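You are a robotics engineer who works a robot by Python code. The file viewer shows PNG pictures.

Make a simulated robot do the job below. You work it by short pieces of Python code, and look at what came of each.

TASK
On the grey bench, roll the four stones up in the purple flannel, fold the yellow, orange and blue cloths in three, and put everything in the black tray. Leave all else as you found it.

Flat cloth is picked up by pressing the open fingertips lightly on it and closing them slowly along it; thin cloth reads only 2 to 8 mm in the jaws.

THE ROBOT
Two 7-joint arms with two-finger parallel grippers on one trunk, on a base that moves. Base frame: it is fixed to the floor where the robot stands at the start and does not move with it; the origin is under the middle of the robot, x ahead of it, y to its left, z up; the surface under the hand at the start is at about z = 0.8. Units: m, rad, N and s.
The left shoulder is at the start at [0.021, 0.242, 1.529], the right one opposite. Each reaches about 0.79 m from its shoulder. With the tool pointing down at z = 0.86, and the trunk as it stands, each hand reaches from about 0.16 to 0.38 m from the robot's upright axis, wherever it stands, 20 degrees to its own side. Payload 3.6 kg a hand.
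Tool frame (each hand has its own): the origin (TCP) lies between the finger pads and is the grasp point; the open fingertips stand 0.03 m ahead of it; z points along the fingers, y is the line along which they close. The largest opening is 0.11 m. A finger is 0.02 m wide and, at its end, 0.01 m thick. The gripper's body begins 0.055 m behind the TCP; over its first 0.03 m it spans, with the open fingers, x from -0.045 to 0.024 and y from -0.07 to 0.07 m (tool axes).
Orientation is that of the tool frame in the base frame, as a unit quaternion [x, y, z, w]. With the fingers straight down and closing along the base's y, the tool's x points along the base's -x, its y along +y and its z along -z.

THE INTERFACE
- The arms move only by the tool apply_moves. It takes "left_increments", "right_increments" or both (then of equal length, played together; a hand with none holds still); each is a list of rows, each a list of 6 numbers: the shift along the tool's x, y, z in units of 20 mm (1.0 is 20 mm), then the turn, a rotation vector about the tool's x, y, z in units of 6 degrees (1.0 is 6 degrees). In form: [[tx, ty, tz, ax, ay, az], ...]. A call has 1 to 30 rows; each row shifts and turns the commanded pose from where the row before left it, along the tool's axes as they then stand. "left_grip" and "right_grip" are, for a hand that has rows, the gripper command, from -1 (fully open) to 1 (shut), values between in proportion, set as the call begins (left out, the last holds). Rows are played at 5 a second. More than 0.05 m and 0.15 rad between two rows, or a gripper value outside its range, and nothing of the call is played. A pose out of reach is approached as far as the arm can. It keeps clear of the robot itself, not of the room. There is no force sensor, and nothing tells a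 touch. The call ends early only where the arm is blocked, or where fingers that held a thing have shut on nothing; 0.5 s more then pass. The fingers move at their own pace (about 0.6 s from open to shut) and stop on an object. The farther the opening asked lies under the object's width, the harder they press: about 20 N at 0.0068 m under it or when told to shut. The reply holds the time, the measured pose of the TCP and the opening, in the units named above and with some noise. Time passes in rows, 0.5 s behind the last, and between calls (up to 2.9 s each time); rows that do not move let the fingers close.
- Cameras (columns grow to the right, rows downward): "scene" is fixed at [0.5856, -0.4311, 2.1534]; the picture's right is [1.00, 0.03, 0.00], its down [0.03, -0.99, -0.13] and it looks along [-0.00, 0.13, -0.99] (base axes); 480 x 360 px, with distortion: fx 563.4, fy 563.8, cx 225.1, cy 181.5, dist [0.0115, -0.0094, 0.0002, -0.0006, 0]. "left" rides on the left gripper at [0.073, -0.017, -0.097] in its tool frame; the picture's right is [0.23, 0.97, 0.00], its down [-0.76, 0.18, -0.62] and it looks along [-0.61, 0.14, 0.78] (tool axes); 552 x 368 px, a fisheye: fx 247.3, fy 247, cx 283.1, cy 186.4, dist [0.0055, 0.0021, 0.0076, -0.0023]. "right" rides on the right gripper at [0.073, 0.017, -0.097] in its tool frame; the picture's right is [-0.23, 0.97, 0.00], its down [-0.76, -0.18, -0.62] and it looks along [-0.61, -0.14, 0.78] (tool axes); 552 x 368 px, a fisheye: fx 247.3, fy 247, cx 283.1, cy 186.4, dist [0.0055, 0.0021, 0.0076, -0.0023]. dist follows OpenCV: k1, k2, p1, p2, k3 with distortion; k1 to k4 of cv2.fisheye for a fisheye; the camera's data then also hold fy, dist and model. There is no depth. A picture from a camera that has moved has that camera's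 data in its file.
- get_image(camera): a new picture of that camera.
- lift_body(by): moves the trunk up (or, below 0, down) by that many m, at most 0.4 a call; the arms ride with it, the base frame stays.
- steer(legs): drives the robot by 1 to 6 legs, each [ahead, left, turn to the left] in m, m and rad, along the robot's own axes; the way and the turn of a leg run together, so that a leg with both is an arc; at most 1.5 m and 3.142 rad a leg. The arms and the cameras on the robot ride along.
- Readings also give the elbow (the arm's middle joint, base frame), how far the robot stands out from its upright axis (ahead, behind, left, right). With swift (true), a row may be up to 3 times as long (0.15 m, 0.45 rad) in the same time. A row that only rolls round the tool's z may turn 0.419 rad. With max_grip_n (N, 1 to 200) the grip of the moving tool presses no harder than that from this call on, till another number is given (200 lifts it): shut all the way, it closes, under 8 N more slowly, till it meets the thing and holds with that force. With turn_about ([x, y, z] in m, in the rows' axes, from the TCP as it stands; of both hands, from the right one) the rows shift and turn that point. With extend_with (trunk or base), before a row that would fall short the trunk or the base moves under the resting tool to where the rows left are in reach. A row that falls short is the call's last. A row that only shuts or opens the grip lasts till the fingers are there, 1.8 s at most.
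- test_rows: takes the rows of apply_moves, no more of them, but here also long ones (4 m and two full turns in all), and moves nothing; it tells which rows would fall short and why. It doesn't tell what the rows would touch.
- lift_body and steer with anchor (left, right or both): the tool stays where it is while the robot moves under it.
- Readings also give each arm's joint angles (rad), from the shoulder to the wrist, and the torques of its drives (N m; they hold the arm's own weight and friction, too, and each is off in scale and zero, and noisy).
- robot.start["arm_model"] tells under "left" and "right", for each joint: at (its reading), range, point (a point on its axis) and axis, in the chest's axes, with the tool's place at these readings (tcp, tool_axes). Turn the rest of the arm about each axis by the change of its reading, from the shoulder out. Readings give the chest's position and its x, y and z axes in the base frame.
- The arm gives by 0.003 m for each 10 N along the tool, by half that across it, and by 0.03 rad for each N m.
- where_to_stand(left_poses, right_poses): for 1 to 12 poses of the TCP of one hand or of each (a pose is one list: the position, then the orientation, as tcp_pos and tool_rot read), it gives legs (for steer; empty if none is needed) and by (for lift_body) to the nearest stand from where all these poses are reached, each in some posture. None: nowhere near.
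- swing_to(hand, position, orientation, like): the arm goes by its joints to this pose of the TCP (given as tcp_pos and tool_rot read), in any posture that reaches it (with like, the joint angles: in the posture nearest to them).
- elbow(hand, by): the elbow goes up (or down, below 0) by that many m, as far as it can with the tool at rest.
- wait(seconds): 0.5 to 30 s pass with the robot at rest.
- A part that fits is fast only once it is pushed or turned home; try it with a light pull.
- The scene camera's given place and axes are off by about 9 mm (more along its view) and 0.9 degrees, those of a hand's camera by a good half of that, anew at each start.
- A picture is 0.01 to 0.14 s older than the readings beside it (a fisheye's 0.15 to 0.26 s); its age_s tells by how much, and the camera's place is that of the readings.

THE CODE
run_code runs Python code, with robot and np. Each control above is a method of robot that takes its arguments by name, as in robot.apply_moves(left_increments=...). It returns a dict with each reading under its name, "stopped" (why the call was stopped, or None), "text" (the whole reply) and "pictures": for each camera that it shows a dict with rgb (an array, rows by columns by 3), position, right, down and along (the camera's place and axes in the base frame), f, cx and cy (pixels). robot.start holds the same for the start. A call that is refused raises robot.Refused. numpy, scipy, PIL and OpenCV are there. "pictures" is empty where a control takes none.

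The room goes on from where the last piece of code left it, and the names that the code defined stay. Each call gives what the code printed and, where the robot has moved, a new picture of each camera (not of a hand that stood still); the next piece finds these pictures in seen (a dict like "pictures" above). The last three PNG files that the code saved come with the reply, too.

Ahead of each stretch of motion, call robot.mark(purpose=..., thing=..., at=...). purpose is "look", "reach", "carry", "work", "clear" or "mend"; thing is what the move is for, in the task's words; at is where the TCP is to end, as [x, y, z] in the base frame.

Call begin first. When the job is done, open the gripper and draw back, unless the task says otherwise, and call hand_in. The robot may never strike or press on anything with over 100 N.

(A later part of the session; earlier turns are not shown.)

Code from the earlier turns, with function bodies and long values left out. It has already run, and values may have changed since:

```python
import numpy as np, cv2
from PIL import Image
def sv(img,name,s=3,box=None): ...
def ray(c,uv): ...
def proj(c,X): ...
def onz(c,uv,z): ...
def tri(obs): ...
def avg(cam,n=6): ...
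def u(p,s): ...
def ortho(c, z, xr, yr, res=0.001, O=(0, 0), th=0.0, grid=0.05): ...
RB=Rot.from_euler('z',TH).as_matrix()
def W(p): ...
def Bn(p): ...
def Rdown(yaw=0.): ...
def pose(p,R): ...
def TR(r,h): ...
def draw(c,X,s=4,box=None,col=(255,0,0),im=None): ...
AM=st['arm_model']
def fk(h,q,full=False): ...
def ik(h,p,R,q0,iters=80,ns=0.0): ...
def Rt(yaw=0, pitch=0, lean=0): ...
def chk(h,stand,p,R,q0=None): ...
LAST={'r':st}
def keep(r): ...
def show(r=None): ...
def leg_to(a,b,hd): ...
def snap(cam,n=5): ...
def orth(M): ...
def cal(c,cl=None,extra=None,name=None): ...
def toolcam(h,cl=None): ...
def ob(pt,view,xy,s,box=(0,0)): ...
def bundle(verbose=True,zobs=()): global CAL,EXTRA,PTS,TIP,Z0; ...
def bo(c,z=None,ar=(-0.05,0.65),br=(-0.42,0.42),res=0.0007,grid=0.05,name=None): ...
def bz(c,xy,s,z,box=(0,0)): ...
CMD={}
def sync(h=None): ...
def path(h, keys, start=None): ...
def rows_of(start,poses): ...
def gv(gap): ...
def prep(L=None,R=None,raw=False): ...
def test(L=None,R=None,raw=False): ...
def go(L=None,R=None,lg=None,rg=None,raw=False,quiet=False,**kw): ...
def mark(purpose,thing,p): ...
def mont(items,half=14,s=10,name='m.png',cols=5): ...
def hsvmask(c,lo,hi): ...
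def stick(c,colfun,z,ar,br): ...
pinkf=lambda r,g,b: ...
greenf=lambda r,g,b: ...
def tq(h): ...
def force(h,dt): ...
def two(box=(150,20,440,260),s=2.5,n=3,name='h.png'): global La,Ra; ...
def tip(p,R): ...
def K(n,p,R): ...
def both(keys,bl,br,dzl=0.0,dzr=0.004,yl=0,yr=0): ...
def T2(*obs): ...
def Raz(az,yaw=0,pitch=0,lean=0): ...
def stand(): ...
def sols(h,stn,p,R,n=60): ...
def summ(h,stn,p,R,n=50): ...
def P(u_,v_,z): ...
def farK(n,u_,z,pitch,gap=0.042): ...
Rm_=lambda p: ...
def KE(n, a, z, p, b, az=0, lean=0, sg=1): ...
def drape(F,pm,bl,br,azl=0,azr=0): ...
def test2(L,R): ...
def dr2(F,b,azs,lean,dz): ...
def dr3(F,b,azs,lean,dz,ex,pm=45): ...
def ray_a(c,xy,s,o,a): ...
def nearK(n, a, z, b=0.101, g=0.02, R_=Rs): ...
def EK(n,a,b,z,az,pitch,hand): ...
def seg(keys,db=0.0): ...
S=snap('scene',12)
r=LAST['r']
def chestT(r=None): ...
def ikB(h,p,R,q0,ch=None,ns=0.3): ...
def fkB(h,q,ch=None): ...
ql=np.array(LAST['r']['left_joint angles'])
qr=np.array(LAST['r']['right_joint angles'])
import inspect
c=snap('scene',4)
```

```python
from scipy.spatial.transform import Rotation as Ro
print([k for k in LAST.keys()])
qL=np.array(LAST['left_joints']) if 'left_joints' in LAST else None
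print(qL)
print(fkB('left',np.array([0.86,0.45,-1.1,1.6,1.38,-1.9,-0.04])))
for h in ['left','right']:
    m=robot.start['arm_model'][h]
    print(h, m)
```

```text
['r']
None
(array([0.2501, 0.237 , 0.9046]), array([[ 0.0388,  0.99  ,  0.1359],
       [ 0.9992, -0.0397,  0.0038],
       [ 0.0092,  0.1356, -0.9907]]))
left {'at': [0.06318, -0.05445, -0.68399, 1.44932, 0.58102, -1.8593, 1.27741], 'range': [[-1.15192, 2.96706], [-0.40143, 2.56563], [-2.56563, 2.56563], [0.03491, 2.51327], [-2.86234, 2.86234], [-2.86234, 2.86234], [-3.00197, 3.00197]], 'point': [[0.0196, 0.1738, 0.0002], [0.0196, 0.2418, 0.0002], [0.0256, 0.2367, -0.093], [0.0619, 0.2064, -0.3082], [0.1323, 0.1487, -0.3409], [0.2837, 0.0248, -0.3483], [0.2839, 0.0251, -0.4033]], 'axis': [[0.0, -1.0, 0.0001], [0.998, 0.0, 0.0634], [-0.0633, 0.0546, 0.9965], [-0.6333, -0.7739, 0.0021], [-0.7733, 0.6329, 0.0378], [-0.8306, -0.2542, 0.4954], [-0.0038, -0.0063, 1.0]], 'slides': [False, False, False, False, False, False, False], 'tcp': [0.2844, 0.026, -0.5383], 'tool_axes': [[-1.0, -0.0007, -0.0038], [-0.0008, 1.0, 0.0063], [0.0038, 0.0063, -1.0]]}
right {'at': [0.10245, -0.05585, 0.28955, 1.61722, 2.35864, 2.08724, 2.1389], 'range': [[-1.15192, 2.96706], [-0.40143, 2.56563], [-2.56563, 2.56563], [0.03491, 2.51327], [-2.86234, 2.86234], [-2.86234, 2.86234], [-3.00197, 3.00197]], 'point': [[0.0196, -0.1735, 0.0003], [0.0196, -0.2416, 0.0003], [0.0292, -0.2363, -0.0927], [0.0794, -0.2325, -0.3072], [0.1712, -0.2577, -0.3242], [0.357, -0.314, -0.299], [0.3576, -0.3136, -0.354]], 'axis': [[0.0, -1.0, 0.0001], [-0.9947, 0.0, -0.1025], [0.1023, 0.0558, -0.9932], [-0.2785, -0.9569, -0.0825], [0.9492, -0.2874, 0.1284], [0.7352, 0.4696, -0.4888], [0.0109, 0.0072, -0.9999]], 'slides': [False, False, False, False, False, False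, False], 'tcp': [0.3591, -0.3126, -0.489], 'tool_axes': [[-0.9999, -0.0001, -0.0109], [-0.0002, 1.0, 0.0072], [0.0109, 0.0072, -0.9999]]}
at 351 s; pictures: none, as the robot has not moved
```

```python
r=LAST['r']; print([k for k in r.keys()])
def Q(h):
    r=LAST['r']
    for k in r:
        if h in k and 'joint' in k and 'torq' not in k: return np.array(r[k],float)
print(Q('left'),Q('right'))
print(type(CMD), CMD.keys() if hasattr(CMD,'keys') else None, CMD['left'])
def ang(Ra_,Rb_): return np.degrees(np.linalg.norm(Ro.from_matrix(Ra_.T@Rb_).as_rotvec()))
RL=Raz(-10,-90,112); RR=Raz(10,90,112)
print(np.round(RL,2)); print(np.round(RR,2))
pre={'left':(tip(np.array([0.42,0.24,1.10]),RL),RL,[0.35,-0.02,-0.21,1.47,0.19,0.25,-1.85]),'right':(tip(np.array([0.42,0.03,1.10]),RR),RR,[0.37,-0.2,-0.17,1.39,-0.11,0.28,-1.74])}
for h in pre:
    p,R,q0=pre[h]
    out=ikB(h,p,R,np.array(q0)); print(h,p,out)
```

```text
['stopped', 'text', 'time_s', 'left_tcp_pos', 'left_tool_rot', 'left_finger_gap', 'left_joint angles', 'left_joint torques', 'left_elbow', 'right_tcp_pos', 'right_tool_rot', 'right_finger_gap', 'right_joint angles', 'right_joint torques', 'right_elbow', "left joints allow a turn about the tool's z of", "right joints allow a turn about the tool's z of", 'trunk travel left (down, up)', 'robot x, y, heading', 'stands out', 'chest position', 'chest axes', 'pictures']
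[ 0.859  0.449 -1.1    1.599  1.377 -1.895 -0.037] [ 0.431  0.021 -0.347  1.655  2.363  2.354  1.087]
<class 'dict'> dict_keys(['left', 'right']) (array([0.25 , 0.235, 0.905]), array([[ 0.0346,  0.9897,  0.1392],
       [ 0.9994, -0.0349,  0.    ],
       [ 0.0049,  0.1391, -0.9903]]))
[[ 0.17 -0.37  0.91]
 [ 0.98  0.07 -0.16]
 [-0.    0.93  0.37]]
[[ 0.17  0.37  0.91]
 [-0.98  0.07  0.16]
 [-0.   -0.93  0.37]]
left [0.3926 0.2448 1.0888] (array([ 0.3517, -0.0195, -0.2067,  1.4651,  0.167 ,  0.249 , -1.8358]), np.float64(1.1516650449118149e-05), np.float64(6.333289183306524e-05), array([-0.0629,  0.3368,  0.9968]))
right [0.3926 0.0252 1.0888] (array([ 0.3707, -0.1824, -0.1986,  1.3851, -0.005 ,  0.2812, -1.8327]), np.float64(2.7516861058348346e-05), np.float64(0.00014583380977671695), array([-0.0622, -0.0723,  1.0047]))
at 351 s; pictures: none, as the robot has not moved
```

```python
qpre={h:ikB(h,pre[h][0],pre[h][1],np.array(pre[h][2]))[0] for h in pre}
for h in ['left','right']:
    q0=Q(h); q1=qpre[h]; Rp=None; tot=0
    for s in np.linspace(0,1,11):
        q=q0+(q1-q0)*s
        p,R=fkB(h,q)
        if Rp is not None: tot+=ang(Rp,R)
        Rp=R
        print(h,round(s,1),np.round(p,3),'tip',np.round(p+0.03*R[:,2],3),'z',np.round(R[:,2],2),'cam',np.round(p+R@np.array([0.073,0,-0.097]),2),round(tot))
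```

```text
left 0.0 [0.25  0.236 0.904] tip [0.254 0.236 0.874] z [ 0.14  0.   -0.99] cam [0.24 0.31 1.  ] 0
left 0.1 [0.27  0.196 0.913] tip [0.277 0.19  0.884] z [ 0.23 -0.19 -0.96] cam [0.25 0.29 0.99] 12
left 0.2 [0.293 0.162 0.929] tip [0.303 0.151 0.903] z [ 0.34 -0.35 -0.87] cam [0.27 0.26 0.99] 25
left 0.3 [0.318 0.138 0.951] tip [0.331 0.123 0.928] z [ 0.45 -0.48 -0.75] cam [0.29 0.25 0.99] 37
left 0.4 [0.342 0.124 0.976] tip [0.36  0.108 0.958] z [ 0.57 -0.56 -0.6 ] cam [0.31 0.24 1.  ] 49
left 0.5 [0.365 0.123 1.003] tip [0.386 0.105 0.99 ] z [ 0.69 -0.59 -0.43] cam [0.33 0.24 1.01] 62
left 0.6 [0.384 0.132 1.029] tip [0.408 0.115 1.022] z [ 0.79 -0.57 -0.25] cam [0.34 0.25 1.03] 74
left 0.7 [0.397 0.152 1.052] tip [0.423 0.137 1.05 ] z [ 0.86 -0.5  -0.07] cam [0.35 0.26 1.04] 87
left 0.8 [0.404 0.179 1.07 ] tip [0.431 0.167 1.073] z [ 0.91 -0.41  0.09] cam [0.35 0.28 1.05] 99
left 0.9 [0.402 0.211 1.082] tip [0.43  0.202 1.09 ] z [ 0.93 -0.29  0.24] cam [0.34 0.31 1.05] 112
left 1.0 [0.393 0.245 1.089] tip [0.42 0.24 1.1 ] z [ 0.91 -0.16  0.37] cam [0.32 0.33 1.05] 125
right 0.0 [ 0.24  -0.035  0.907] tip [ 0.244 -0.035  0.877] z [ 0.14  0.   -0.99] cam [ 0.22 -0.11  1.  ] 0
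right 0.1 [ 0.276 -0.087  0.916] tip [ 0.285 -0.096  0.889] z [ 0.32 -0.29 -0.9 ] cam [ 0.26 -0.13  1.03] 28
right 0.2 [ 0.303 -0.133  0.946] tip [ 0.316 -0.15   0.924] z [ 0.45 -0.54 -0.71] cam [ 0.29 -0.12  1.07] 57
right 0.3 [ 0.321 -0.164  0.989] tip [ 0.338 -0.186  0.976] z [ 0.54 -0.72 -0.44] cam [ 0.31 -0.1   1.09] 87
right 0.4 [ 0.334 -0.176  1.039] tip [ 0.352 -0.199  1.035] z [ 0.6  -0.79 -0.14] cam [ 0.32 -0.07  1.1 ] 119
right 0.5 [ 0.343 -0.166  1.087] tip [ 0.362 -0.188  1.092] z [ 0.64 -0.75  0.16] cam [ 0.33 -0.04  1.09] 152
right 0.6 [ 0.351 -0.137  1.125] tip [ 0.371 -0.155  1.137] z [ 0.68 -0.61  0.39] cam [ 0.34 -0.03  1.06] 187
right 0.7 [ 0.36  -0.095  1.145] tip [ 0.382 -0.107  1.161] z [ 0.73 -0.41  0.54] cam [ 0.34 -0.04  1.04] 222
right 0.8 [ 0.371 -0.049  1.145] tip [ 0.394 -0.054  1.163] z [ 0.79 -0.19  0.59] cam [ 0.33 -0.05  1.03] 258
right 0.9 [ 0.382 -0.006  1.125] tip [ 0.408 -0.005  1.141] z [0.85 0.02 0.52] cam [ 0.32 -0.06  1.04] 294
right 1.0 [0.393 0.025 1.089] tip [0.42 0.03 1.1 ] z [0.91 0.16 0.37] cam [ 0.32 -0.06  1.05] 331
at 351 s; pictures: none, as the robot has not moved
```

```python
def quatW(R):
    return Ro.from_matrix(RB@R).as_quat()
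# check frame convention
print(np.round(quatW(CMD['left'][1]),3), np.round(LAST['r']['left_tool_rot'],3), np.round(W(CMD['left'][0]),3), np.round(LAST['r']['left_tcp_pos'],3))
def swing(h,p,R,like):
    mark('reach',SWTHING,p)
    r=robot.swing_to(hand=h,position=[float(x) for x in W(p)],orientation=[float(x) for x in quatW(R)],like=[float(x) for x in like])
    keep(r); CMD[h]=(np.array(p,float),R.copy()); return r
SWTHING='yellow cloth'
qa=quatW(CMD['left'][1]); qb=np.array(LAST['r']['left_tool_rot'])
assert abs(abs(qa@qb)-1)<1e-3
for h in ['right','left']:
    try:
        r=swing(h,pre[h][0],pre[h][1],qpre[h]); print(r['text'][:300])
    except robot.Refused as e:
        print(h,'refused',e); break
show()
```

```text
[0.811 0.581 0.043 0.055] [0.811 0.581 0.042 0.055] [0.659 0.021 0.905] [0.66  0.021 0.904]
right refused it found no way there; nothing moved
left B [0.2505 0.2357 0.904 ] z [ 0.138 -0.001 -0.99 ] y [ 0.99  -0.034  0.138] gap 0.0503 q [0.86, 0.45, -1.1, 1.6, 1.38, -1.9, -0.04] elb [0.04 0.46 1.09]
right B [ 0.2398 -0.0345  0.9065] z [ 0.138  0.002 -0.99 ] y [-0.99   0.039 -0.138] gap 0.0501 q [0.43, 0.02, -0.35, 1.66, 2.36, 2.35, 1.09] elb [-0.04 -0.13  1.01]
t 350.7 base [-0.219  0.108] -0.4 chest z 1.2896 out [0.52, 0.3, 0.43, 0.3] stopped None
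at 351 s; pictures: scene
```

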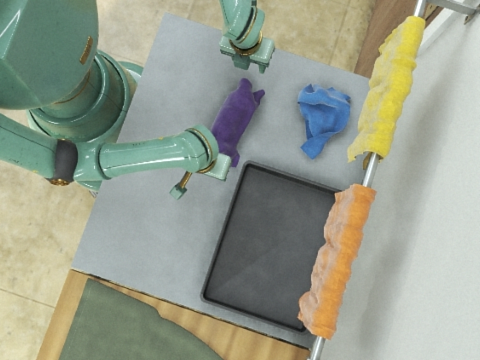

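```python
def jpath(h,q1,n,pend=None,Rend=None,ease=True):
    q0=Q(h); p0,R0=fkB(h,q0); p1,R1=fkB(h,q1)
    d0=CMD[h][0]-p0; dR0=Ro.from_matrix(CMD[h][1]@R0.T).as_rotvec()
    d1=(pend-p1) if pend is not None else np.zeros(3)
    dR1=Ro.from_matrix(Rend@R1.T).as_rotvec() if Rend is not None else np.zeros(3)
    out=[]
    for i in range(1,n+1):
        s=i/n
        p,R=fkB(h,q0+(q1-q0)*s)
        out.append((p+d0*(1-s)+d1*s, Ro.from_rotvec(dR0*(1-s)+dR1*s).as_matrix()@R))
    return out
PL=jpath('left',qpre['left'],30,pre['left'][0],pre['left'][1]); PR=jpath('right',qpre['right'],30,pre['right'][0],pre['right'][1])
rl=rows_of(CMD['left'],PL); rr=rows_of(CMD['right'],PR)
print(np.round(np.abs(np.array(rl)).max(0),2),np.round(np.abs(np.array(rr)).max(0),2))
t=robot.test_rows(left_increments=rl,right_increments=rr); print(t['text'])
```

```text
[0.69 0.59 0.28 0.65 0.6  0.46] [1.   0.81 0.13 0.81 1.1  1.93]
every row is in reach
at 351 s; pictures: scene
```

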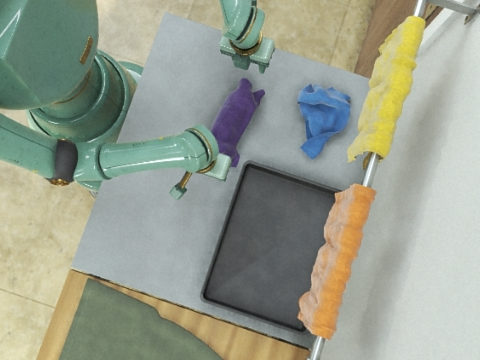

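```python
mark('reach','yellow cloth',pre['left'][0])
def grip_val(g): return float(np.clip(1-2*g/0.11,-1,1))
r=robot.apply_moves(left_increments=rl,right_increments=rr,swift=True)
keep(r); CMD['left']=PL[-1]; CMD['right']=PR[-1]
print(r['text'][:200]); show()
```

```text
time_s: 357.8
left_tcp_pos: [0.7999, -0.0103, 1.0888]
left_tool_rot: [0.477, 0.292, 0.435, 0.706]
left_finger_gap: 0.0503
left_joint angles: [0.339, -0.112, -0.093, 1.47, -0.419, 0.251, -1.346]
left_j
left B [0.3936 0.246  1.0888] z [ 0.913 -0.162  0.375] y [-0.369  0.063  0.927] gap 0.0503 q [0.34, -0.11, -0.09, 1.47, -0.42, 0.25, -1.35] elb [-0.07  0.31  1.  ]
right B [0.3926 0.0262 1.0875] z [0.914 0.158 0.373] y [ 0.367  0.068 -0.928] gap 0.0501 q [0.92, 0.38, -1.37, 1.39, 1.55, 1.17, -2.91] elb [ 0.05 -0.23  1.09]
t 357.8 base [-0.219  0.108] -0.4 chest z 1.2886 out [0.66, 0.3, 0.3, 0.4] stopped None
at 358 s; pictures: scene, right, left
```

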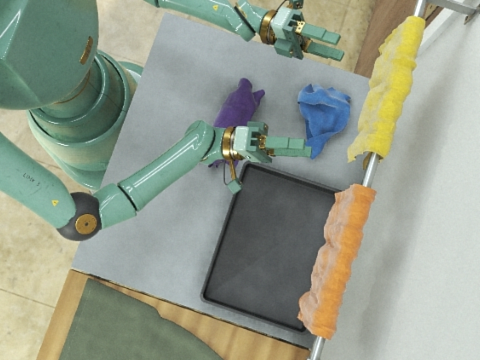

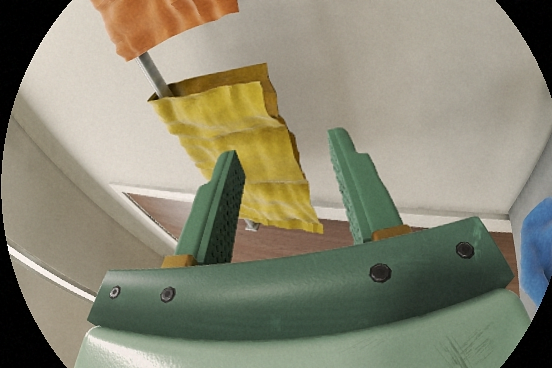

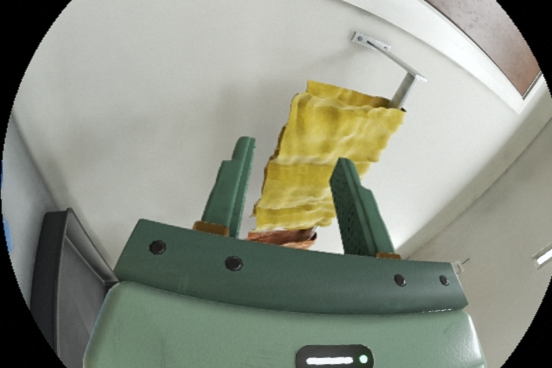

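```python
La=snap('left',4); Ra=snap('right',4); Sa=snap('scene',4)
sv(La['rgb'],'l.png',4,(230,60,430,260)); sv(Ra['rgb'],'r.png',4,(135,45,345,255)); sv(Sa['rgb'],'s.png',5,(320,0,450,200))
```

```text
at 358 s; pictures: l.png, r.png, s.png
```

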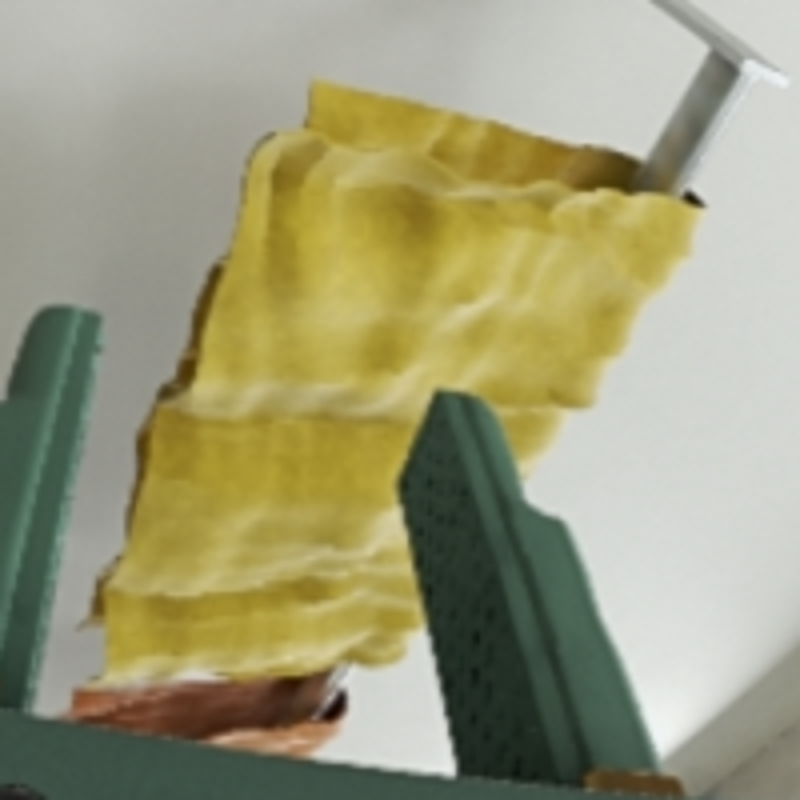

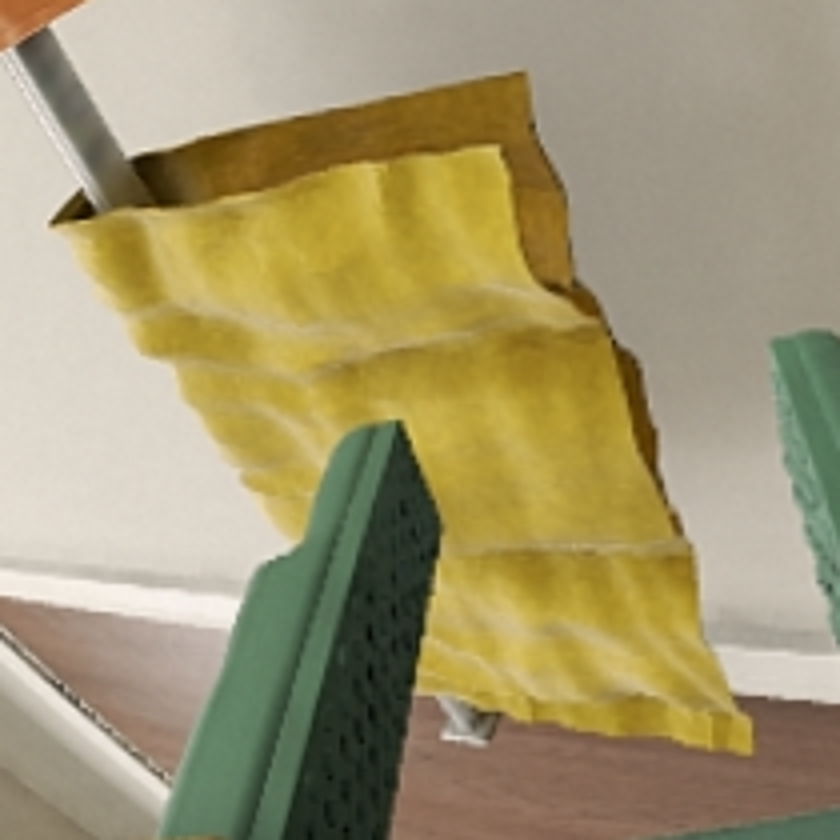

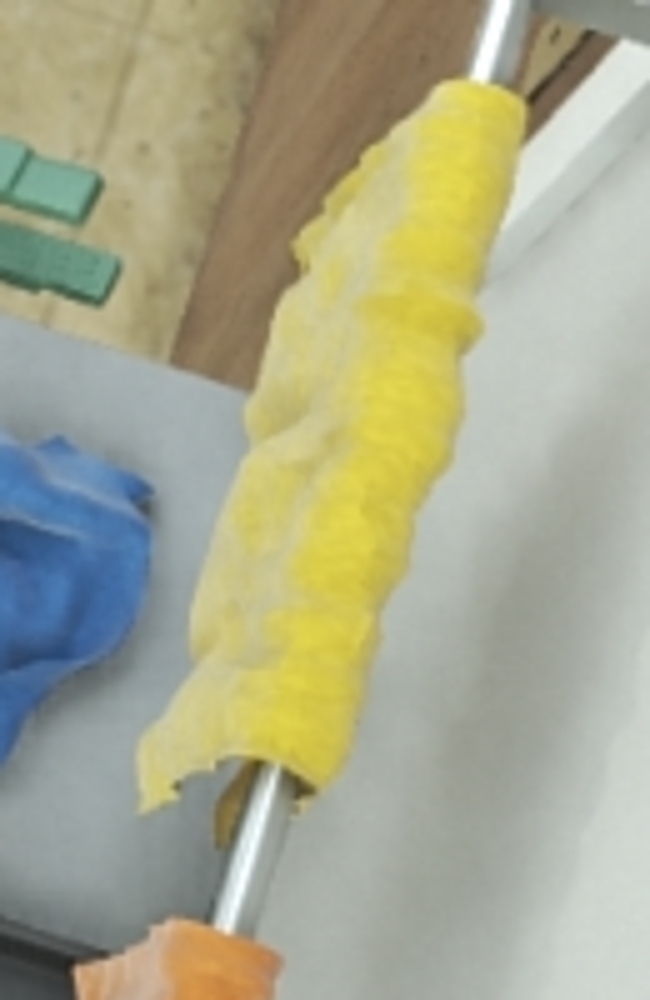

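```python
oL=(230,60); oR=(135,45); oS=(320,0)
print('FR',T2((Ra,(500,146),4,oR),(La,(105,683),4,oL)))
print('FR3',T2((Ra,(500,146),4,oR),(La,(105,683),4,oL),(Sa,(140,812),5,oS)))
print('FL',T2((Ra,(752,755),4,oR),(La,(272,133),4,oL)))
print('FL3',T2((Ra,(752,755),4,oR),(La,(272,133),4,oL),(Sa,(297,262),5,oS)))
print('BR',T2((Ra,(526,72),4,oR),(La,(80,628),4,oL)))
print('BR s',T2((Ra,(526,72),4,oR),(Sa,(220,845),5,oS)))
print('ridge1',T2((Ra,(607,322),4,oR),(La,(112,570),4,oL)))
print('ridge2',T2((Ra,(692,545),4,oR),(La,(160,405),4,oL)))
print('top R',T2((Ra,(50,223),4,oR),(Sa,(305,805),5,oS)))
print('top L',T2((La,(706,206),4,oL),(Sa,(525,100),5,oS)))
print('edgeFL',T2((Ra,(750,715),4,oR),(La,(250,160),4,oL)))
```

```text
FR (array([0.4933, 0.0179, 1.1428]), [0.0003, 0.0003])
FR3 (array([0.4922, 0.0203, 1.1426]), [0.0027, 0.0005, 0.0029])
FL (array([0.4918, 0.2478, 1.1308]), [0.0023, 0.0023])
FL3 (array([0.4913, 0.248 , 1.1307]), [0.0022, 0.0024, 0.0006])
BR (array([0.5212, 0.0118, 1.1437]), [0.0023, 0.0023])
BR s (array([0.5227, 0.0161, 1.1483]), [0.0033, 0.0033])
ridge1 (array([0.5061, 0.0727, 1.1387]), [0.0014, 0.0014])
ridge2 (array([0.5055, 0.1521, 1.1355]), [0.002, 0.002])
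top R (array([0.5062, 0.0069, 1.3102]), [0.0065, 0.0065])
top L (array([0.5143, 0.24  , 1.3079]), [0.0017, 0.0017])
edgeFL (array([0.5006, 0.2357, 1.1324]), [0.0016, 0.0016])
at 358 s; pictures: none, as the robot has not moved
```

```python
# rail axis: planes from each camera, intersect at fixed b
def rayB(c,xy,s,o):
    p1=np.array(bz(c,[xy],s,0.0,o)).ravel()[:3]; p2=np.array(bz(c,[xy],s,3.0,o)).ravel()[:3]
    return p1,p2
import io,contextlib
print(bz(Sa,[(497,60)],5,1.3,oS))
print(bz(Sa,[(262,790),(235,915)],5,1.3,oS))
for z in [1.23,1.27,1.29,1.30,1.31]:
    print(z,'S',np.round(bz(Sa,[(497,60),(250,850)],5,z,oS),3).tolist(),'L',np.round(bz(La,[(690,125)],4,z,oL),3).tolist(),'R',np.round(bz(Ra,[(75,120)],4,z,oR),3).tolist())
```

```text
[[0.5039 0.2563 1.3   ]]
[[ 0.4976  0.0041  1.3   ]
 [ 0.5004 -0.036   1.3   ]]
1.23 S [[0.52, 0.295, 1.23], [0.515, 0.002, 1.23]] L [[0.479, 0.278, 1.23]] R [[0.471, -0.022, 1.23]]
1.27 S [[0.511, 0.273, 1.27], [0.506, -0.008, 1.27]] L [[0.51, 0.267, 1.27]] R [[0.501, -0.016, 1.27]]
1.29 S [[0.506, 0.262, 1.29], [0.501, -0.013, 1.29]] L [[0.525, 0.261, 1.29]] R [[0.516, -0.012, 1.29]]
1.3 S [[0.504, 0.256, 1.3], [0.499, -0.015, 1.3]] L [[0.533, 0.258, 1.3]] R [[0.524, -0.011, 1.3]]
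1.31 S [[0.502, 0.251, 1.31], [0.497, -0.018, 1.31]] L [[0.541, 0.255, 1.31]] R [[0.531, -0.009, 1.31]]
at 358 s; pictures: none, as the robot has not moved
```

```python
for z in [1.131,1.14,1.15]:
    print(z,'BL',np.round(bz(La,[(313,80)],4,z,oL),3).tolist())
print('hem left cam',np.round(bz(La,[(272,133),(255,148),(243,180),(235,220),(222,262),(205,330),(195,378),(160,405)],4,1.132,oL),3).tolist())
print('hem right cam',np.round(bz(Ra,[(500,146),(510,190),(520,240),(535,282),(575,305),(607,322)],4,1.142,oR),3).tolist())
print('back right cam',np.round(bz(Ra,[(526,72),(535,130),(565,190),(573,275)],4,1.145,oR),3).tolist())
RLg=Raz(-10,-90,128); RRg=Raz(10,90,128)
TL=np.array([0.505,0.232,1.148]); TR=np.array([0.499,0.034,1.159])
Lk=[K(8,TL+[-0.03,0.004,-0.028],Raz(-10,-90,124)),K(5,TL,RLg)]
Rk=[K(8,TR+[-0.03,-0.004,-0.028],Raz(10,90,124)),K(5,TR,RRg)]
print(test(Lk,Rk))
for h,T,R in [('left',TL,RLg),('right',TR,RRg)]:
    print(h,ikB(h,tip(T,R),R,Q(h)))
```

```text
1.131 BL [[0.489, 0.263, 1.131]]
1.14 BL [[0.503, 0.257, 1.14]]
1.15 BL [[0.52, 0.25, 1.15]]
hem left cam [[0.498, 0.245, 1.132], [0.503, 0.238, 1.132], [0.503, 0.229, 1.132], [0.5, 0.22, 1.132], [0.499, 0.208, 1.132], [0.495, 0.19, 1.132], [0.491, 0.177, 1.132], [0.503, 0.155, 1.132]]
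hem right cam [[0.493, 0.018, 1.142], [0.49, 0.027, 1.142], [0.486, 0.037, 1.142], [0.486, 0.047, 1.142], [0.498, 0.062, 1.142], [0.509, 0.075, 1.142]]
back right cam [[0.519, 0.011, 1.145], [0.513, 0.024, 1.145], [0.517, 0.042, 1.145], [0.507, 0.059, 1.145]]
TEST every row is in reach
every row is in reach
left (array([ 0.8279, -0.1364, -0.0434,  0.663 , -0.3539,  0.9423, -1.7769]), np.float64(1.7000662298348166e-05), np.float64(6.912683189889268e-05), array([0.0566, 0.3041, 1.0827]))
right (array([ 1.0888,  0.0495, -1.3265,  0.627 ,  1.0929,  1.2478, -2.3635]), np.float64(3.136140435323874e-05), np.float64(8.441727453302327e-05), array([ 0.0903, -0.1229,  1.1289]))
at 358 s; pictures: scene
```

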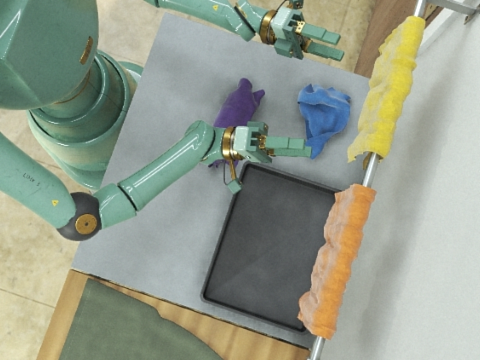

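```python
TL=np.array([0.507,0.231,1.148]); TR=np.array([0.494,0.035,1.159])
Lk=[K(9,TL+[-0.026,0.004,-0.026],Raz(-10,-90,128))]
Rk=[K(9,TR+[-0.026,-0.004,-0.026],Raz(10,90,128))]
mark('reach','yellow cloth',tip(TL,RLg))
go(Lk,Rk)
La=snap('left',4); Ra=snap('right',4)
sv(La['rgb'],'l.png',4,(200,40,420,260)); sv(Ra['rgb'],'r.png',4,(150,40,370,260))
```

```text
Traceback (most recent call last):
  File "code156", line 6, in <module>
    go(Lk,Rk)
    ~~^^^^^^^
  File "code11", line 58, in go
    p,Rm=TR(r,h); e=Bn(p)-CMD[h][0]; er=Rot.from_matrix(RB.T@Rm@CMD[h][1].T).as_rotvec()
         ~~^^^^^
TypeError: 'numpy.ndarray' object is not callable
at 361 s; pictures: scene, right, left
```

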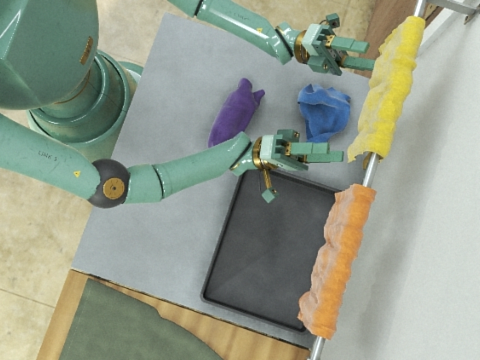

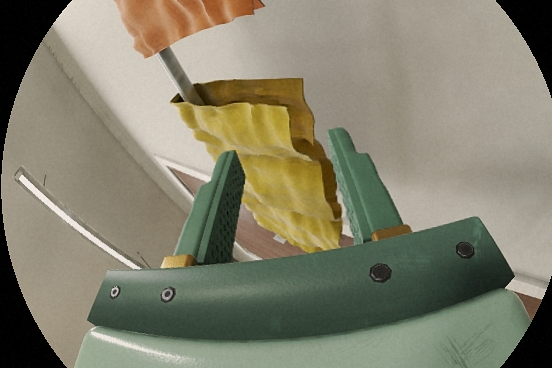

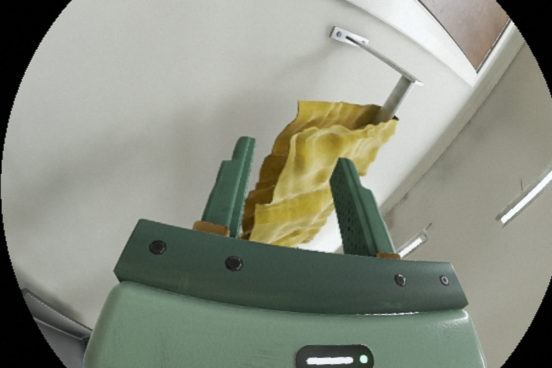

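```python
gTL=np.array([0.507,0.231,1.148]); gTR=np.array([0.494,0.035,1.159])
def TR(r,h): return np.array(r[h+'_tcp_pos'],float), Ro.from_quat(r[h+'_tool_rot']).as_matrix()
import types,dis
def gl(f):
    s=set()
    def rec(co):
        for i in dis.get_instructions(co):
            if i.opname=='LOAD_GLOBAL': s.add(i.argval)
        for c_ in co.co_consts:
            if isinstance(c_,types.CodeType): rec(c_)
    rec(f.__code__); return s
used=set()
for n,f in list(globals().items()):
    if isinstance(f,types.FunctionType) and f.__globals__ is globals(): used|=gl(f)
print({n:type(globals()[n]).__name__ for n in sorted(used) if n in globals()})
print(CMD['left'][0],tip(gTL+[-0.026,0.004,-0.026],RLg),CMD['right'][0],tip(gTR+[-0.026,-0.004,-0.026],RRg))
show()
La0,Ra0=La,Ra
La=snap('left',4); Ra=snap('right',4)
sv(La['rgb'],'l.png',4,(200,40,420,260)); sv(Ra['rgb'],'r.png',4,(150,40,370,260))
```

```text
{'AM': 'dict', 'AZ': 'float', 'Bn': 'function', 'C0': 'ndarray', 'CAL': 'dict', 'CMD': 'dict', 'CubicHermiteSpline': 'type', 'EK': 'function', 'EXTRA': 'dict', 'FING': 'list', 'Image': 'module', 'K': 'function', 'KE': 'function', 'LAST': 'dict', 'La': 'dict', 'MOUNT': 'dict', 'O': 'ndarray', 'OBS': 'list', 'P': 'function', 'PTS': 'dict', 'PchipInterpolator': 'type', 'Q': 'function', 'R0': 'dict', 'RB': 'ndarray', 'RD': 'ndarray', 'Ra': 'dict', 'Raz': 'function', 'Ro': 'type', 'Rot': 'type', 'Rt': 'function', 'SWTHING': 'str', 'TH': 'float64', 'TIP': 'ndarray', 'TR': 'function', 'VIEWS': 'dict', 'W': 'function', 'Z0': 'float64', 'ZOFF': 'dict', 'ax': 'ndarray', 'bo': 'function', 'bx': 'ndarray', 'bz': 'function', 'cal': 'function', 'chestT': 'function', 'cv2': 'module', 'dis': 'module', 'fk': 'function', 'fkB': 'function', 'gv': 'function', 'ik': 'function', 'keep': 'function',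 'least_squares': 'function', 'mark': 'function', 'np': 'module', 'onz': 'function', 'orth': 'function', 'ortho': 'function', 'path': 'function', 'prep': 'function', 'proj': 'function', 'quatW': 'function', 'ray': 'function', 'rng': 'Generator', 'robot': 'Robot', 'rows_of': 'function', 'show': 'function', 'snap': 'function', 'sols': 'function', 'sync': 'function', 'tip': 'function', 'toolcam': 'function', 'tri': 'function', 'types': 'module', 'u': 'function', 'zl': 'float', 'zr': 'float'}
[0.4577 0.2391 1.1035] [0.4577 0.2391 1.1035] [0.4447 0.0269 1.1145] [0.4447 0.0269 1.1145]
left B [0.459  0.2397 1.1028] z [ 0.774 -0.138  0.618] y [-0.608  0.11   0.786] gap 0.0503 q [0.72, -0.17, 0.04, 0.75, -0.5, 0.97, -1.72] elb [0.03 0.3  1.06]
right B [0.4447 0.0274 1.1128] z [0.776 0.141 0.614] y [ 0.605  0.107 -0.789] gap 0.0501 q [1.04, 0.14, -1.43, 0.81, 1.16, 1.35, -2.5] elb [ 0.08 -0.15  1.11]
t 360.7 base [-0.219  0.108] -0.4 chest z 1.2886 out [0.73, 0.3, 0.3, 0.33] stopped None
at 361 s; pictures: l.png, r.png
```

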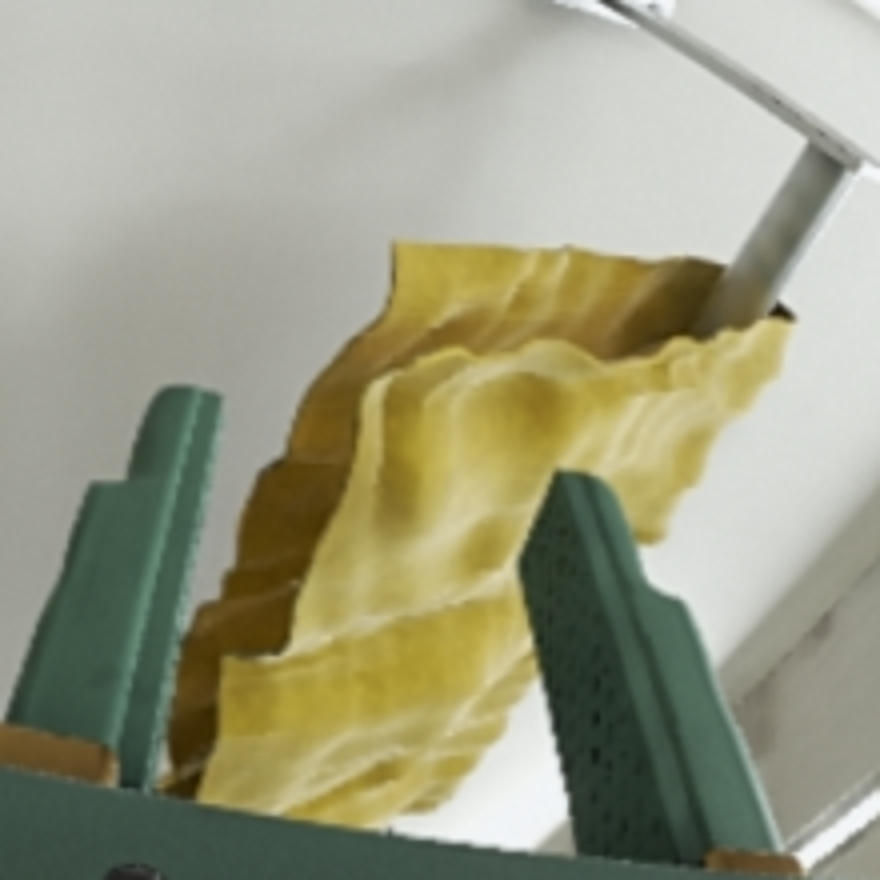

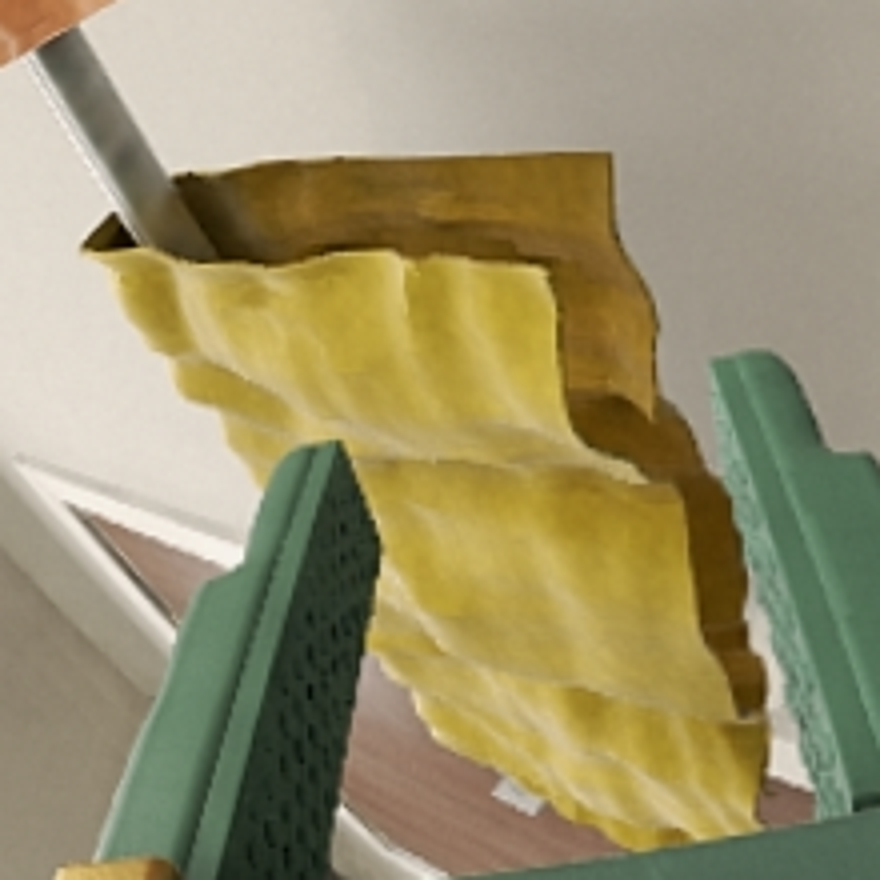

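```python
o2L=(200,40); o2R=(150,40)
print('FR',T2((Ra0,(500,146),4,oR),(Ra,(547,268),4,o2R)), T2((Ra0,(500,146),4,oR),(Ra,(547,268),4,o2R),(La0,(105,683),4,oL)))
print('BR',T2((Ra0,(526,72),4,oR),(Ra,(611,153),4,o2R)))
print('FL',T2((La0,(272,133),4,oL),(La,(395,372),4,o2L)), T2((La0,(255,148),4,oL),(La,(366,390),4,o2L)))
print('BL',T2((La0,(313,80),4,oL),(La,(394,241),4,o2L)))
print('ridge2',T2((La0,(160,405),4,oL),(La,(221,657),4,o2L),(Ra,(768,722),4,o2R)))
print('hem left cam',np.round(bz(La,[(395,372),(366,390),(358,430),(350,480),(330,530),(305,570),(290,650)],4,1.132,o2L),3).tolist())
print('back left cam',np.round(bz(La,[(394,241),(388,305),(345,350),(305,390),(285,455)],4,1.146,o2L),3).tolist())
print('hem right cam',np.round(bz(Ra,[(547,268),(556,320),(560,380),(572,425),(610,455)],4,1.142,o2R),3).tolist())
print('back right cam',np.round(bz(Ra,[(611,153),(614,230),(650,290),(658,340),(652,415)],4,1.145,o2R),3).tolist())
```

```text
FR (array([0.4942, 0.0185, 1.1427]), [0.0004, 0.0004]) (array([0.4934, 0.0181, 1.1425]), [0.0003, 0.0007, 0.0006])
BR (array([0.5238, 0.0135, 1.1475]), [0.0005, 0.0005])
FL (array([0.4922, 0.2473, 1.128 ]), [0.0009, 0.0009]) (array([0.4951, 0.2415, 1.127 ]), [0.0011, 0.0011])
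BL (array([0.5284, 0.2466, 1.1555]), [0.0005, 0.0005])
ridge2 (array([0.5054, 0.1523, 1.1336]), [0.0006, 0.0015, 0.0019])
hem left cam [[0.496, 0.243, 1.132], [0.5, 0.236, 1.132], [0.497, 0.229, 1.132], [0.494, 0.22, 1.132], [0.493, 0.208, 1.132], [0.495, 0.195, 1.132], [0.489, 0.176, 1.132]]
back left cam [[0.52, 0.253, 1.146], [0.515, 0.242, 1.146], [0.52, 0.227, 1.146], [0.526, 0.212, 1.146], [0.524, 0.196, 1.146]]
hem right cam [[0.494, 0.018, 1.142], [0.491, 0.027, 1.142], [0.487, 0.036, 1.142], [0.486, 0.044, 1.142], [0.492, 0.056, 1.142]]
back right cam [[0.521, 0.013, 1.145], [0.515, 0.025, 1.145], [0.519, 0.04, 1.145], [0.517, 0.05, 1.145], [0.509, 0.061, 1.145]]
at 361 s; pictures: none, as the robot has not moved
```

```python
gTL=np.array([0.501,0.231,1.145]); gTR=np.array([0.495,0.035,1.160])
mark('reach','yellow cloth',tip(gTL,RLg))
go([K(5,gTL,RLg)],[K(5,gTR,RRg)],quiet=True)
La1=snap('left',2); Ra1=snap('right',2)
go([(1,None,None)],[(1,None,None)],lg=0,rg=0,max_grip_n=20)
La=snap('left',3); Ra=snap('right',3)
def quad(cs,box,s,name):
    ims=[cv2.resize(c['rgb'][box[1]:box[3],box[0]:box[2]],None,fx=s,fy=s,interpolation=cv2.INTER_CUBIC) for c in cs]
    im=np.vstack([np.hstack(ims[i:i+2]) for i in range(0,len(ims),2)])
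    Image.fromarray(np.clip(im,0,255).astype(np.uint8)).save(name)
quad([La1,Ra1,La,Ra],(180,60,400,250),2.6,'h.png')
```

```text
left at [0.4785 0.2363 1.1254] err mm [ 0.8  1.2 -1.1] deg [-0.1 -0.1  0. ] gap 0.0503
right at [0.4718 0.0317 1.14  ] err mm [ 0.1  0.8 -1.5] deg [-0.  -0.   0.2] gap 0.0501
left at [0.4781 0.2359 1.1259] err mm [ 0.4  0.8 -0.6] deg [-0.1 -0.1  0. ] gap 0.002
right at [0.4718 0.0313 1.1396] err mm [ 0.1  0.4 -1.9] deg [0.  0.1 0.2] gap 0.002
left B [0.4781 0.2359 1.1259] z [ 0.775 -0.135  0.617] y [-0.608  0.108  0.787] gap 0.002 q [0.81, -0.17, 0.06, 0.69, -0.49, 0.95, -1.73] elb [0.05 0.3  1.08]
right B [0.4718 0.0313 1.1396] z [0.776 0.139 0.615] y [ 0.605  0.109 -0.789] gap 0.002 q [1.11, 0.08, -1.42, 0.68, 1.18, 1.28, -2.41] elb [ 0.09 -0.13  1.13]
t 363.0 base [-0.219  0.108] -0.4 chest z 1.2886 out [0.73, 0.3, 0.3, 0.31] stopped None
at 363 s; pictures: scene, right, left, h.png
```

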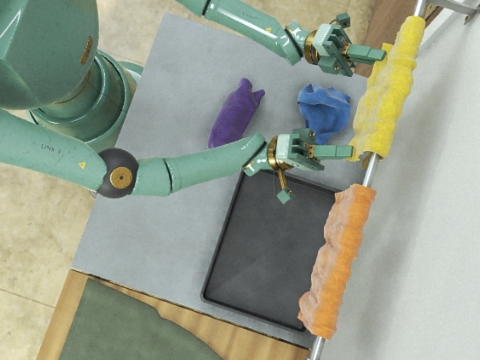

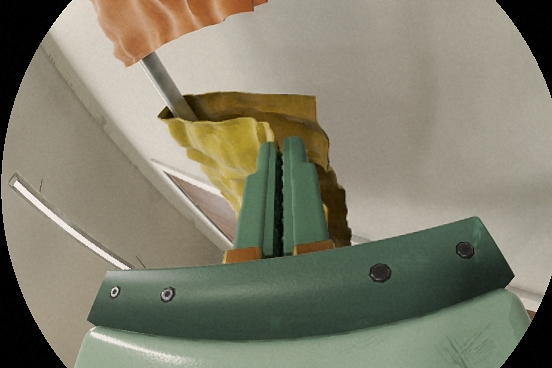

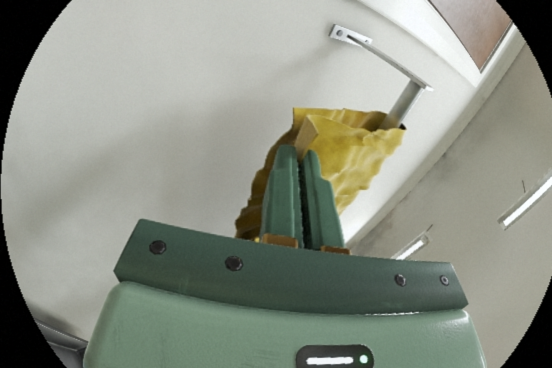

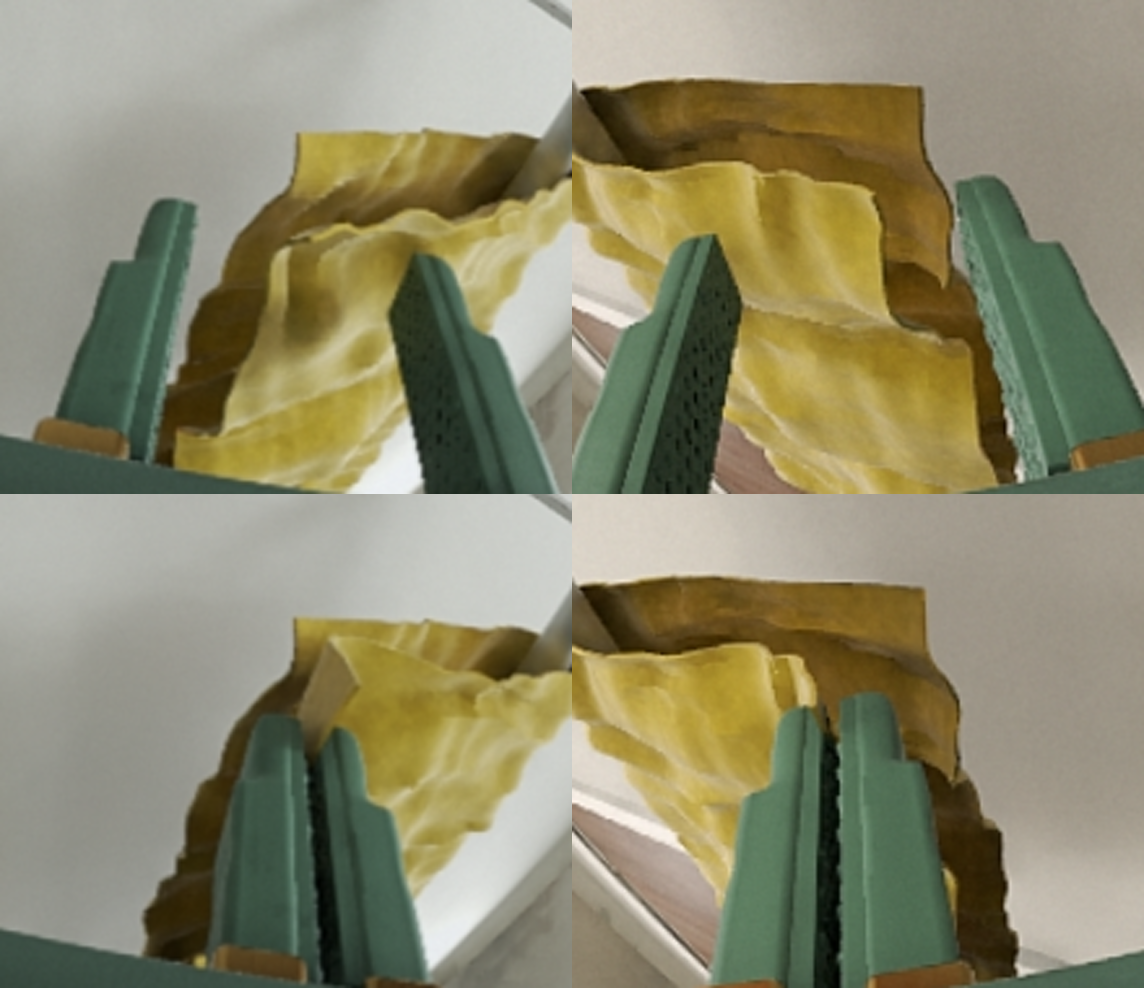

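```python
La=snap('left',6); Ra=snap('right',6); Sa=snap('scene',6)
quad([La,Ra],(240,95,340,215),6,'h.png'); sv(Sa['rgb'],'s.png',6,(330,20,430,180))
def HK(n,a,z,pitch,bl,br,az=0,dzr=0.0,dar=0.0):
    return K(n,np.array([a,bl,z]),Raz(-az,-90,pitch)), K(n,np.array([a+dar,br,z+dzr]),Raz(az,90,pitch))
def split(ks): return [k[0] for k in ks],[k[1] for k in ks]
ks=[HK(8,0.42,1.175,112,0.238,0.032,8,0.005),HK(8,0.32,1.19,88,0.24,0.03,4),HK(8,0.22,1.17,60,0.24,0.03,0),HK(6,0.17,1.13,40,0.24,0.03,0)]
Lk,Rk=split(ks)
print(test(Lk,Rk))
for h,kk in [('left',Lk),('right',Rk)]:
    q=Q(h)
    for i,(p_,R_) in enumerate(path(h,kk)):
        o=ikB(h,p_,R_,q); q=o[0]
        if i%3==2: print(h,i,np.round(q,2),round(float(o[1]),4))
```

```text
TEST left hand would fall short: row 21, 24, 25, 27 (row 21: the arm would meet the robot's body; short by 0.009 m and 0.052 rad; the last pose is in reach with the trunk moved by 0.05 m; with extend_with the robot looks for a place from which the rows are in reach)
right hand would fall short: row 20, 21, 22, 23, 24, 25, 26, 27, 28, 29 (row 20: joint 5, 7 at its end (1 is at the shoulder); short by 0.011 m and 0.07 rad; another posture of the arm reaches the last pose; with extend_with the robot looks for a place from which the rows are in reach)
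left hand would fall short: row 21, 24, 25, 27 (row 21: the arm would meet the robot's body; short by 0.009 m and 0.052 rad; the last pose is in reach with the trunk moved by 0.05 m; with extend_with the robot looks for a place from which the rows are in reach)
right hand would fall short: row 20, 21, 22, 23, 24, 25, 26, 27, 28, 29 (row 20: joint 5, 7 at its end (1 is at the shoulder); short by 0.011 m and 0.07 rad; another posture of the arm reaches the last pose; with extend_with the robot looks for a place from which the rows are in reach)
left 2 [ 0.64 -0.06 -0.2   1.07 -0.03  0.61 -1.81] 0.0
left 5 [ 0.47 -0.08 -0.17  1.46  0.13  0.21 -1.83] 0.0
left 8 [ 0.35 -0.13 -0.13  1.75 -0.02 -0.16 -1.57] 0.0
left 11 [ 0.32  0.02 -0.3   2.01 -0.25 -0.61 -1.  ] 0.0
left 14 [ 0.36  0.16 -0.44  2.22 -0.09 -1.11 -0.76] 0.0
left 17 [ 0.39  0.17 -0.5   2.37  0.11 -1.55 -0.65] 0.0
left 20 [ 0.47  0.12 -0.55  2.45  0.36 -2.03 -0.45] 0.0081
left 23 [ 0.47 -0.13 -0.49  2.45  0.52 -2.45 -0.42] 0.0215
left 26 [ 0.42 -0.37 -0.4   2.45  0.67 -2.83 -0.37] 0.0233
left 29 [ 0.33 -0.37 -0.4   2.45  0.67 -2.83 -0.37] 0.0315
right 2 [ 0.83  0.1  -0.82  1.03  0.92  0.86 -2.48] 0.0001
right 5 [ 0.51 -0.17 -0.24  1.4   0.41  0.25 -2.2 ] 0.0
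right 8 [ 0.36 -0.31 -0.15  1.68 -0.07 -0.11 -1.71] 0.0001
right 11 [ 0.39 -0.01 -0.48  1.93 -0.49 -0.7  -0.73] 0.0
right 14 [ 0.46  0.13 -0.64  2.13 -0.22 -1.21 -0.57] 0.0
right 17 [ 0.49  0.11 -0.7   2.27  0.01 -1.63 -0.49] 0.0
right 20 [ 0.49 -0.01 -0.7   2.37  0.22 -2.05 -0.42] 0.0001
right 23 [ 0.43 -0.21 -0.64  2.43  0.35 -2.4  -0.43] 0.0001
right 26 [ 0.39 -0.37 -0.6   2.44  0.61 -2.83 -0.24] 0.0001
right 29 [ 0.3  -0.37 -0.6   2.44  0.62 -2.83 -0.24] 0.0154
at 363 s; pictures: scene, h.png, s.png
```

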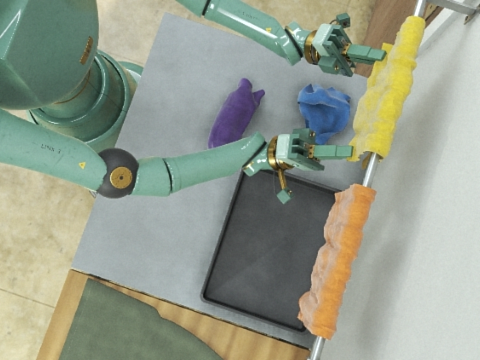

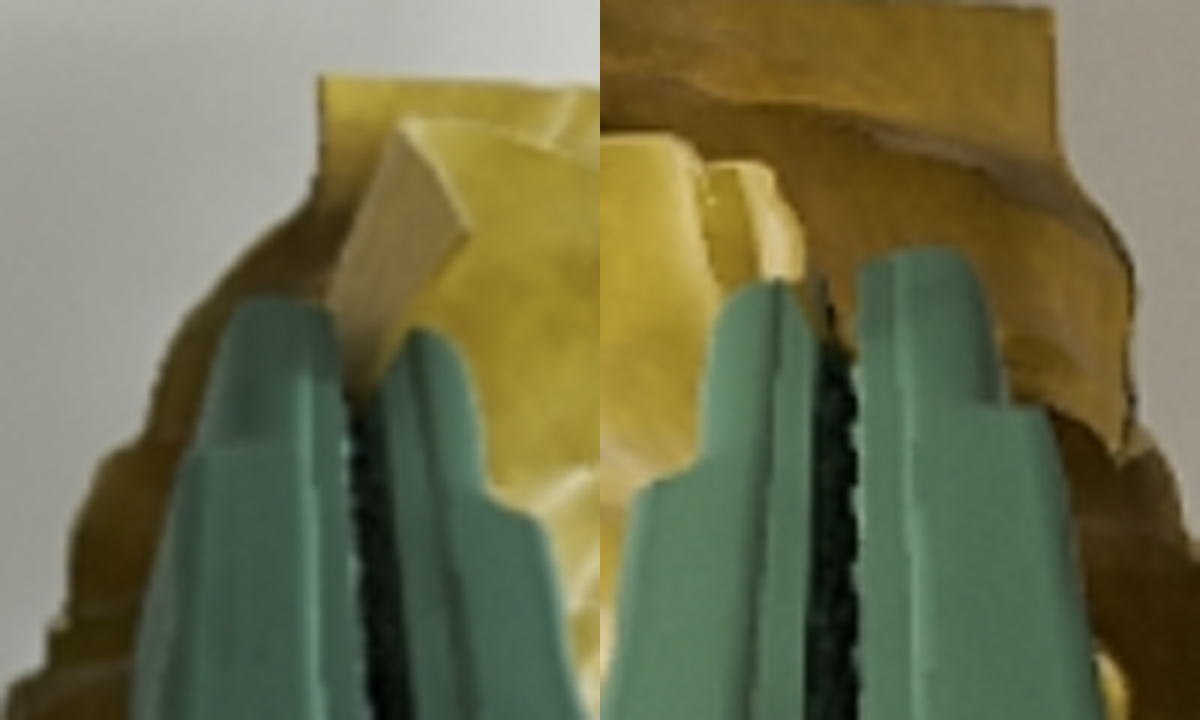

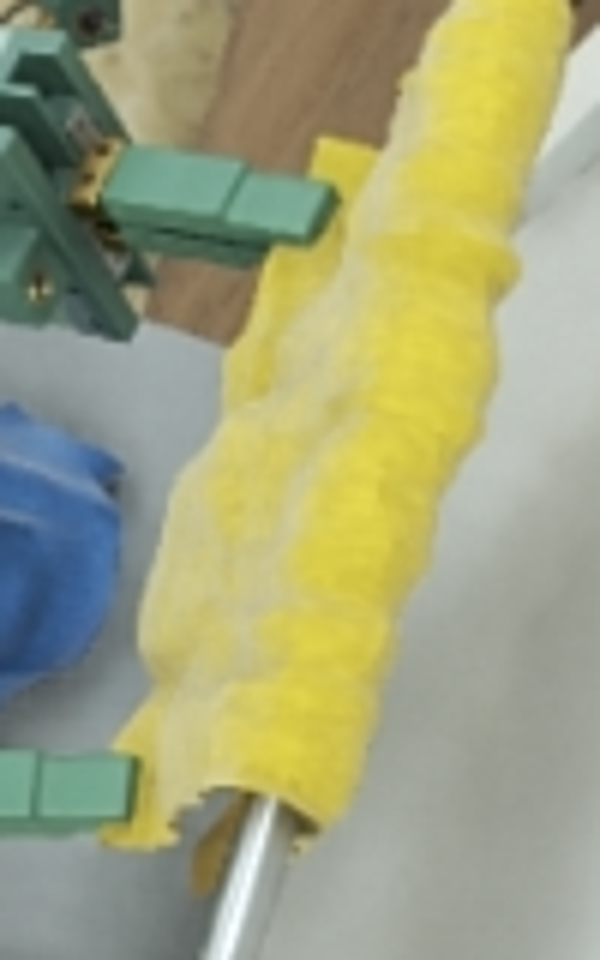

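```python
ch0=chestT(); print(ch0)
```

```text
(array([-0.1974,  0.1079,  1.2886]), array([[ 0.9974,  0.0075,  0.0721],
       [-0.0076,  0.9999, -0.0006],
       [-0.0722,  0.    ,  0.9974]]))
at 363 s; pictures: none, as the robot has not moved
```

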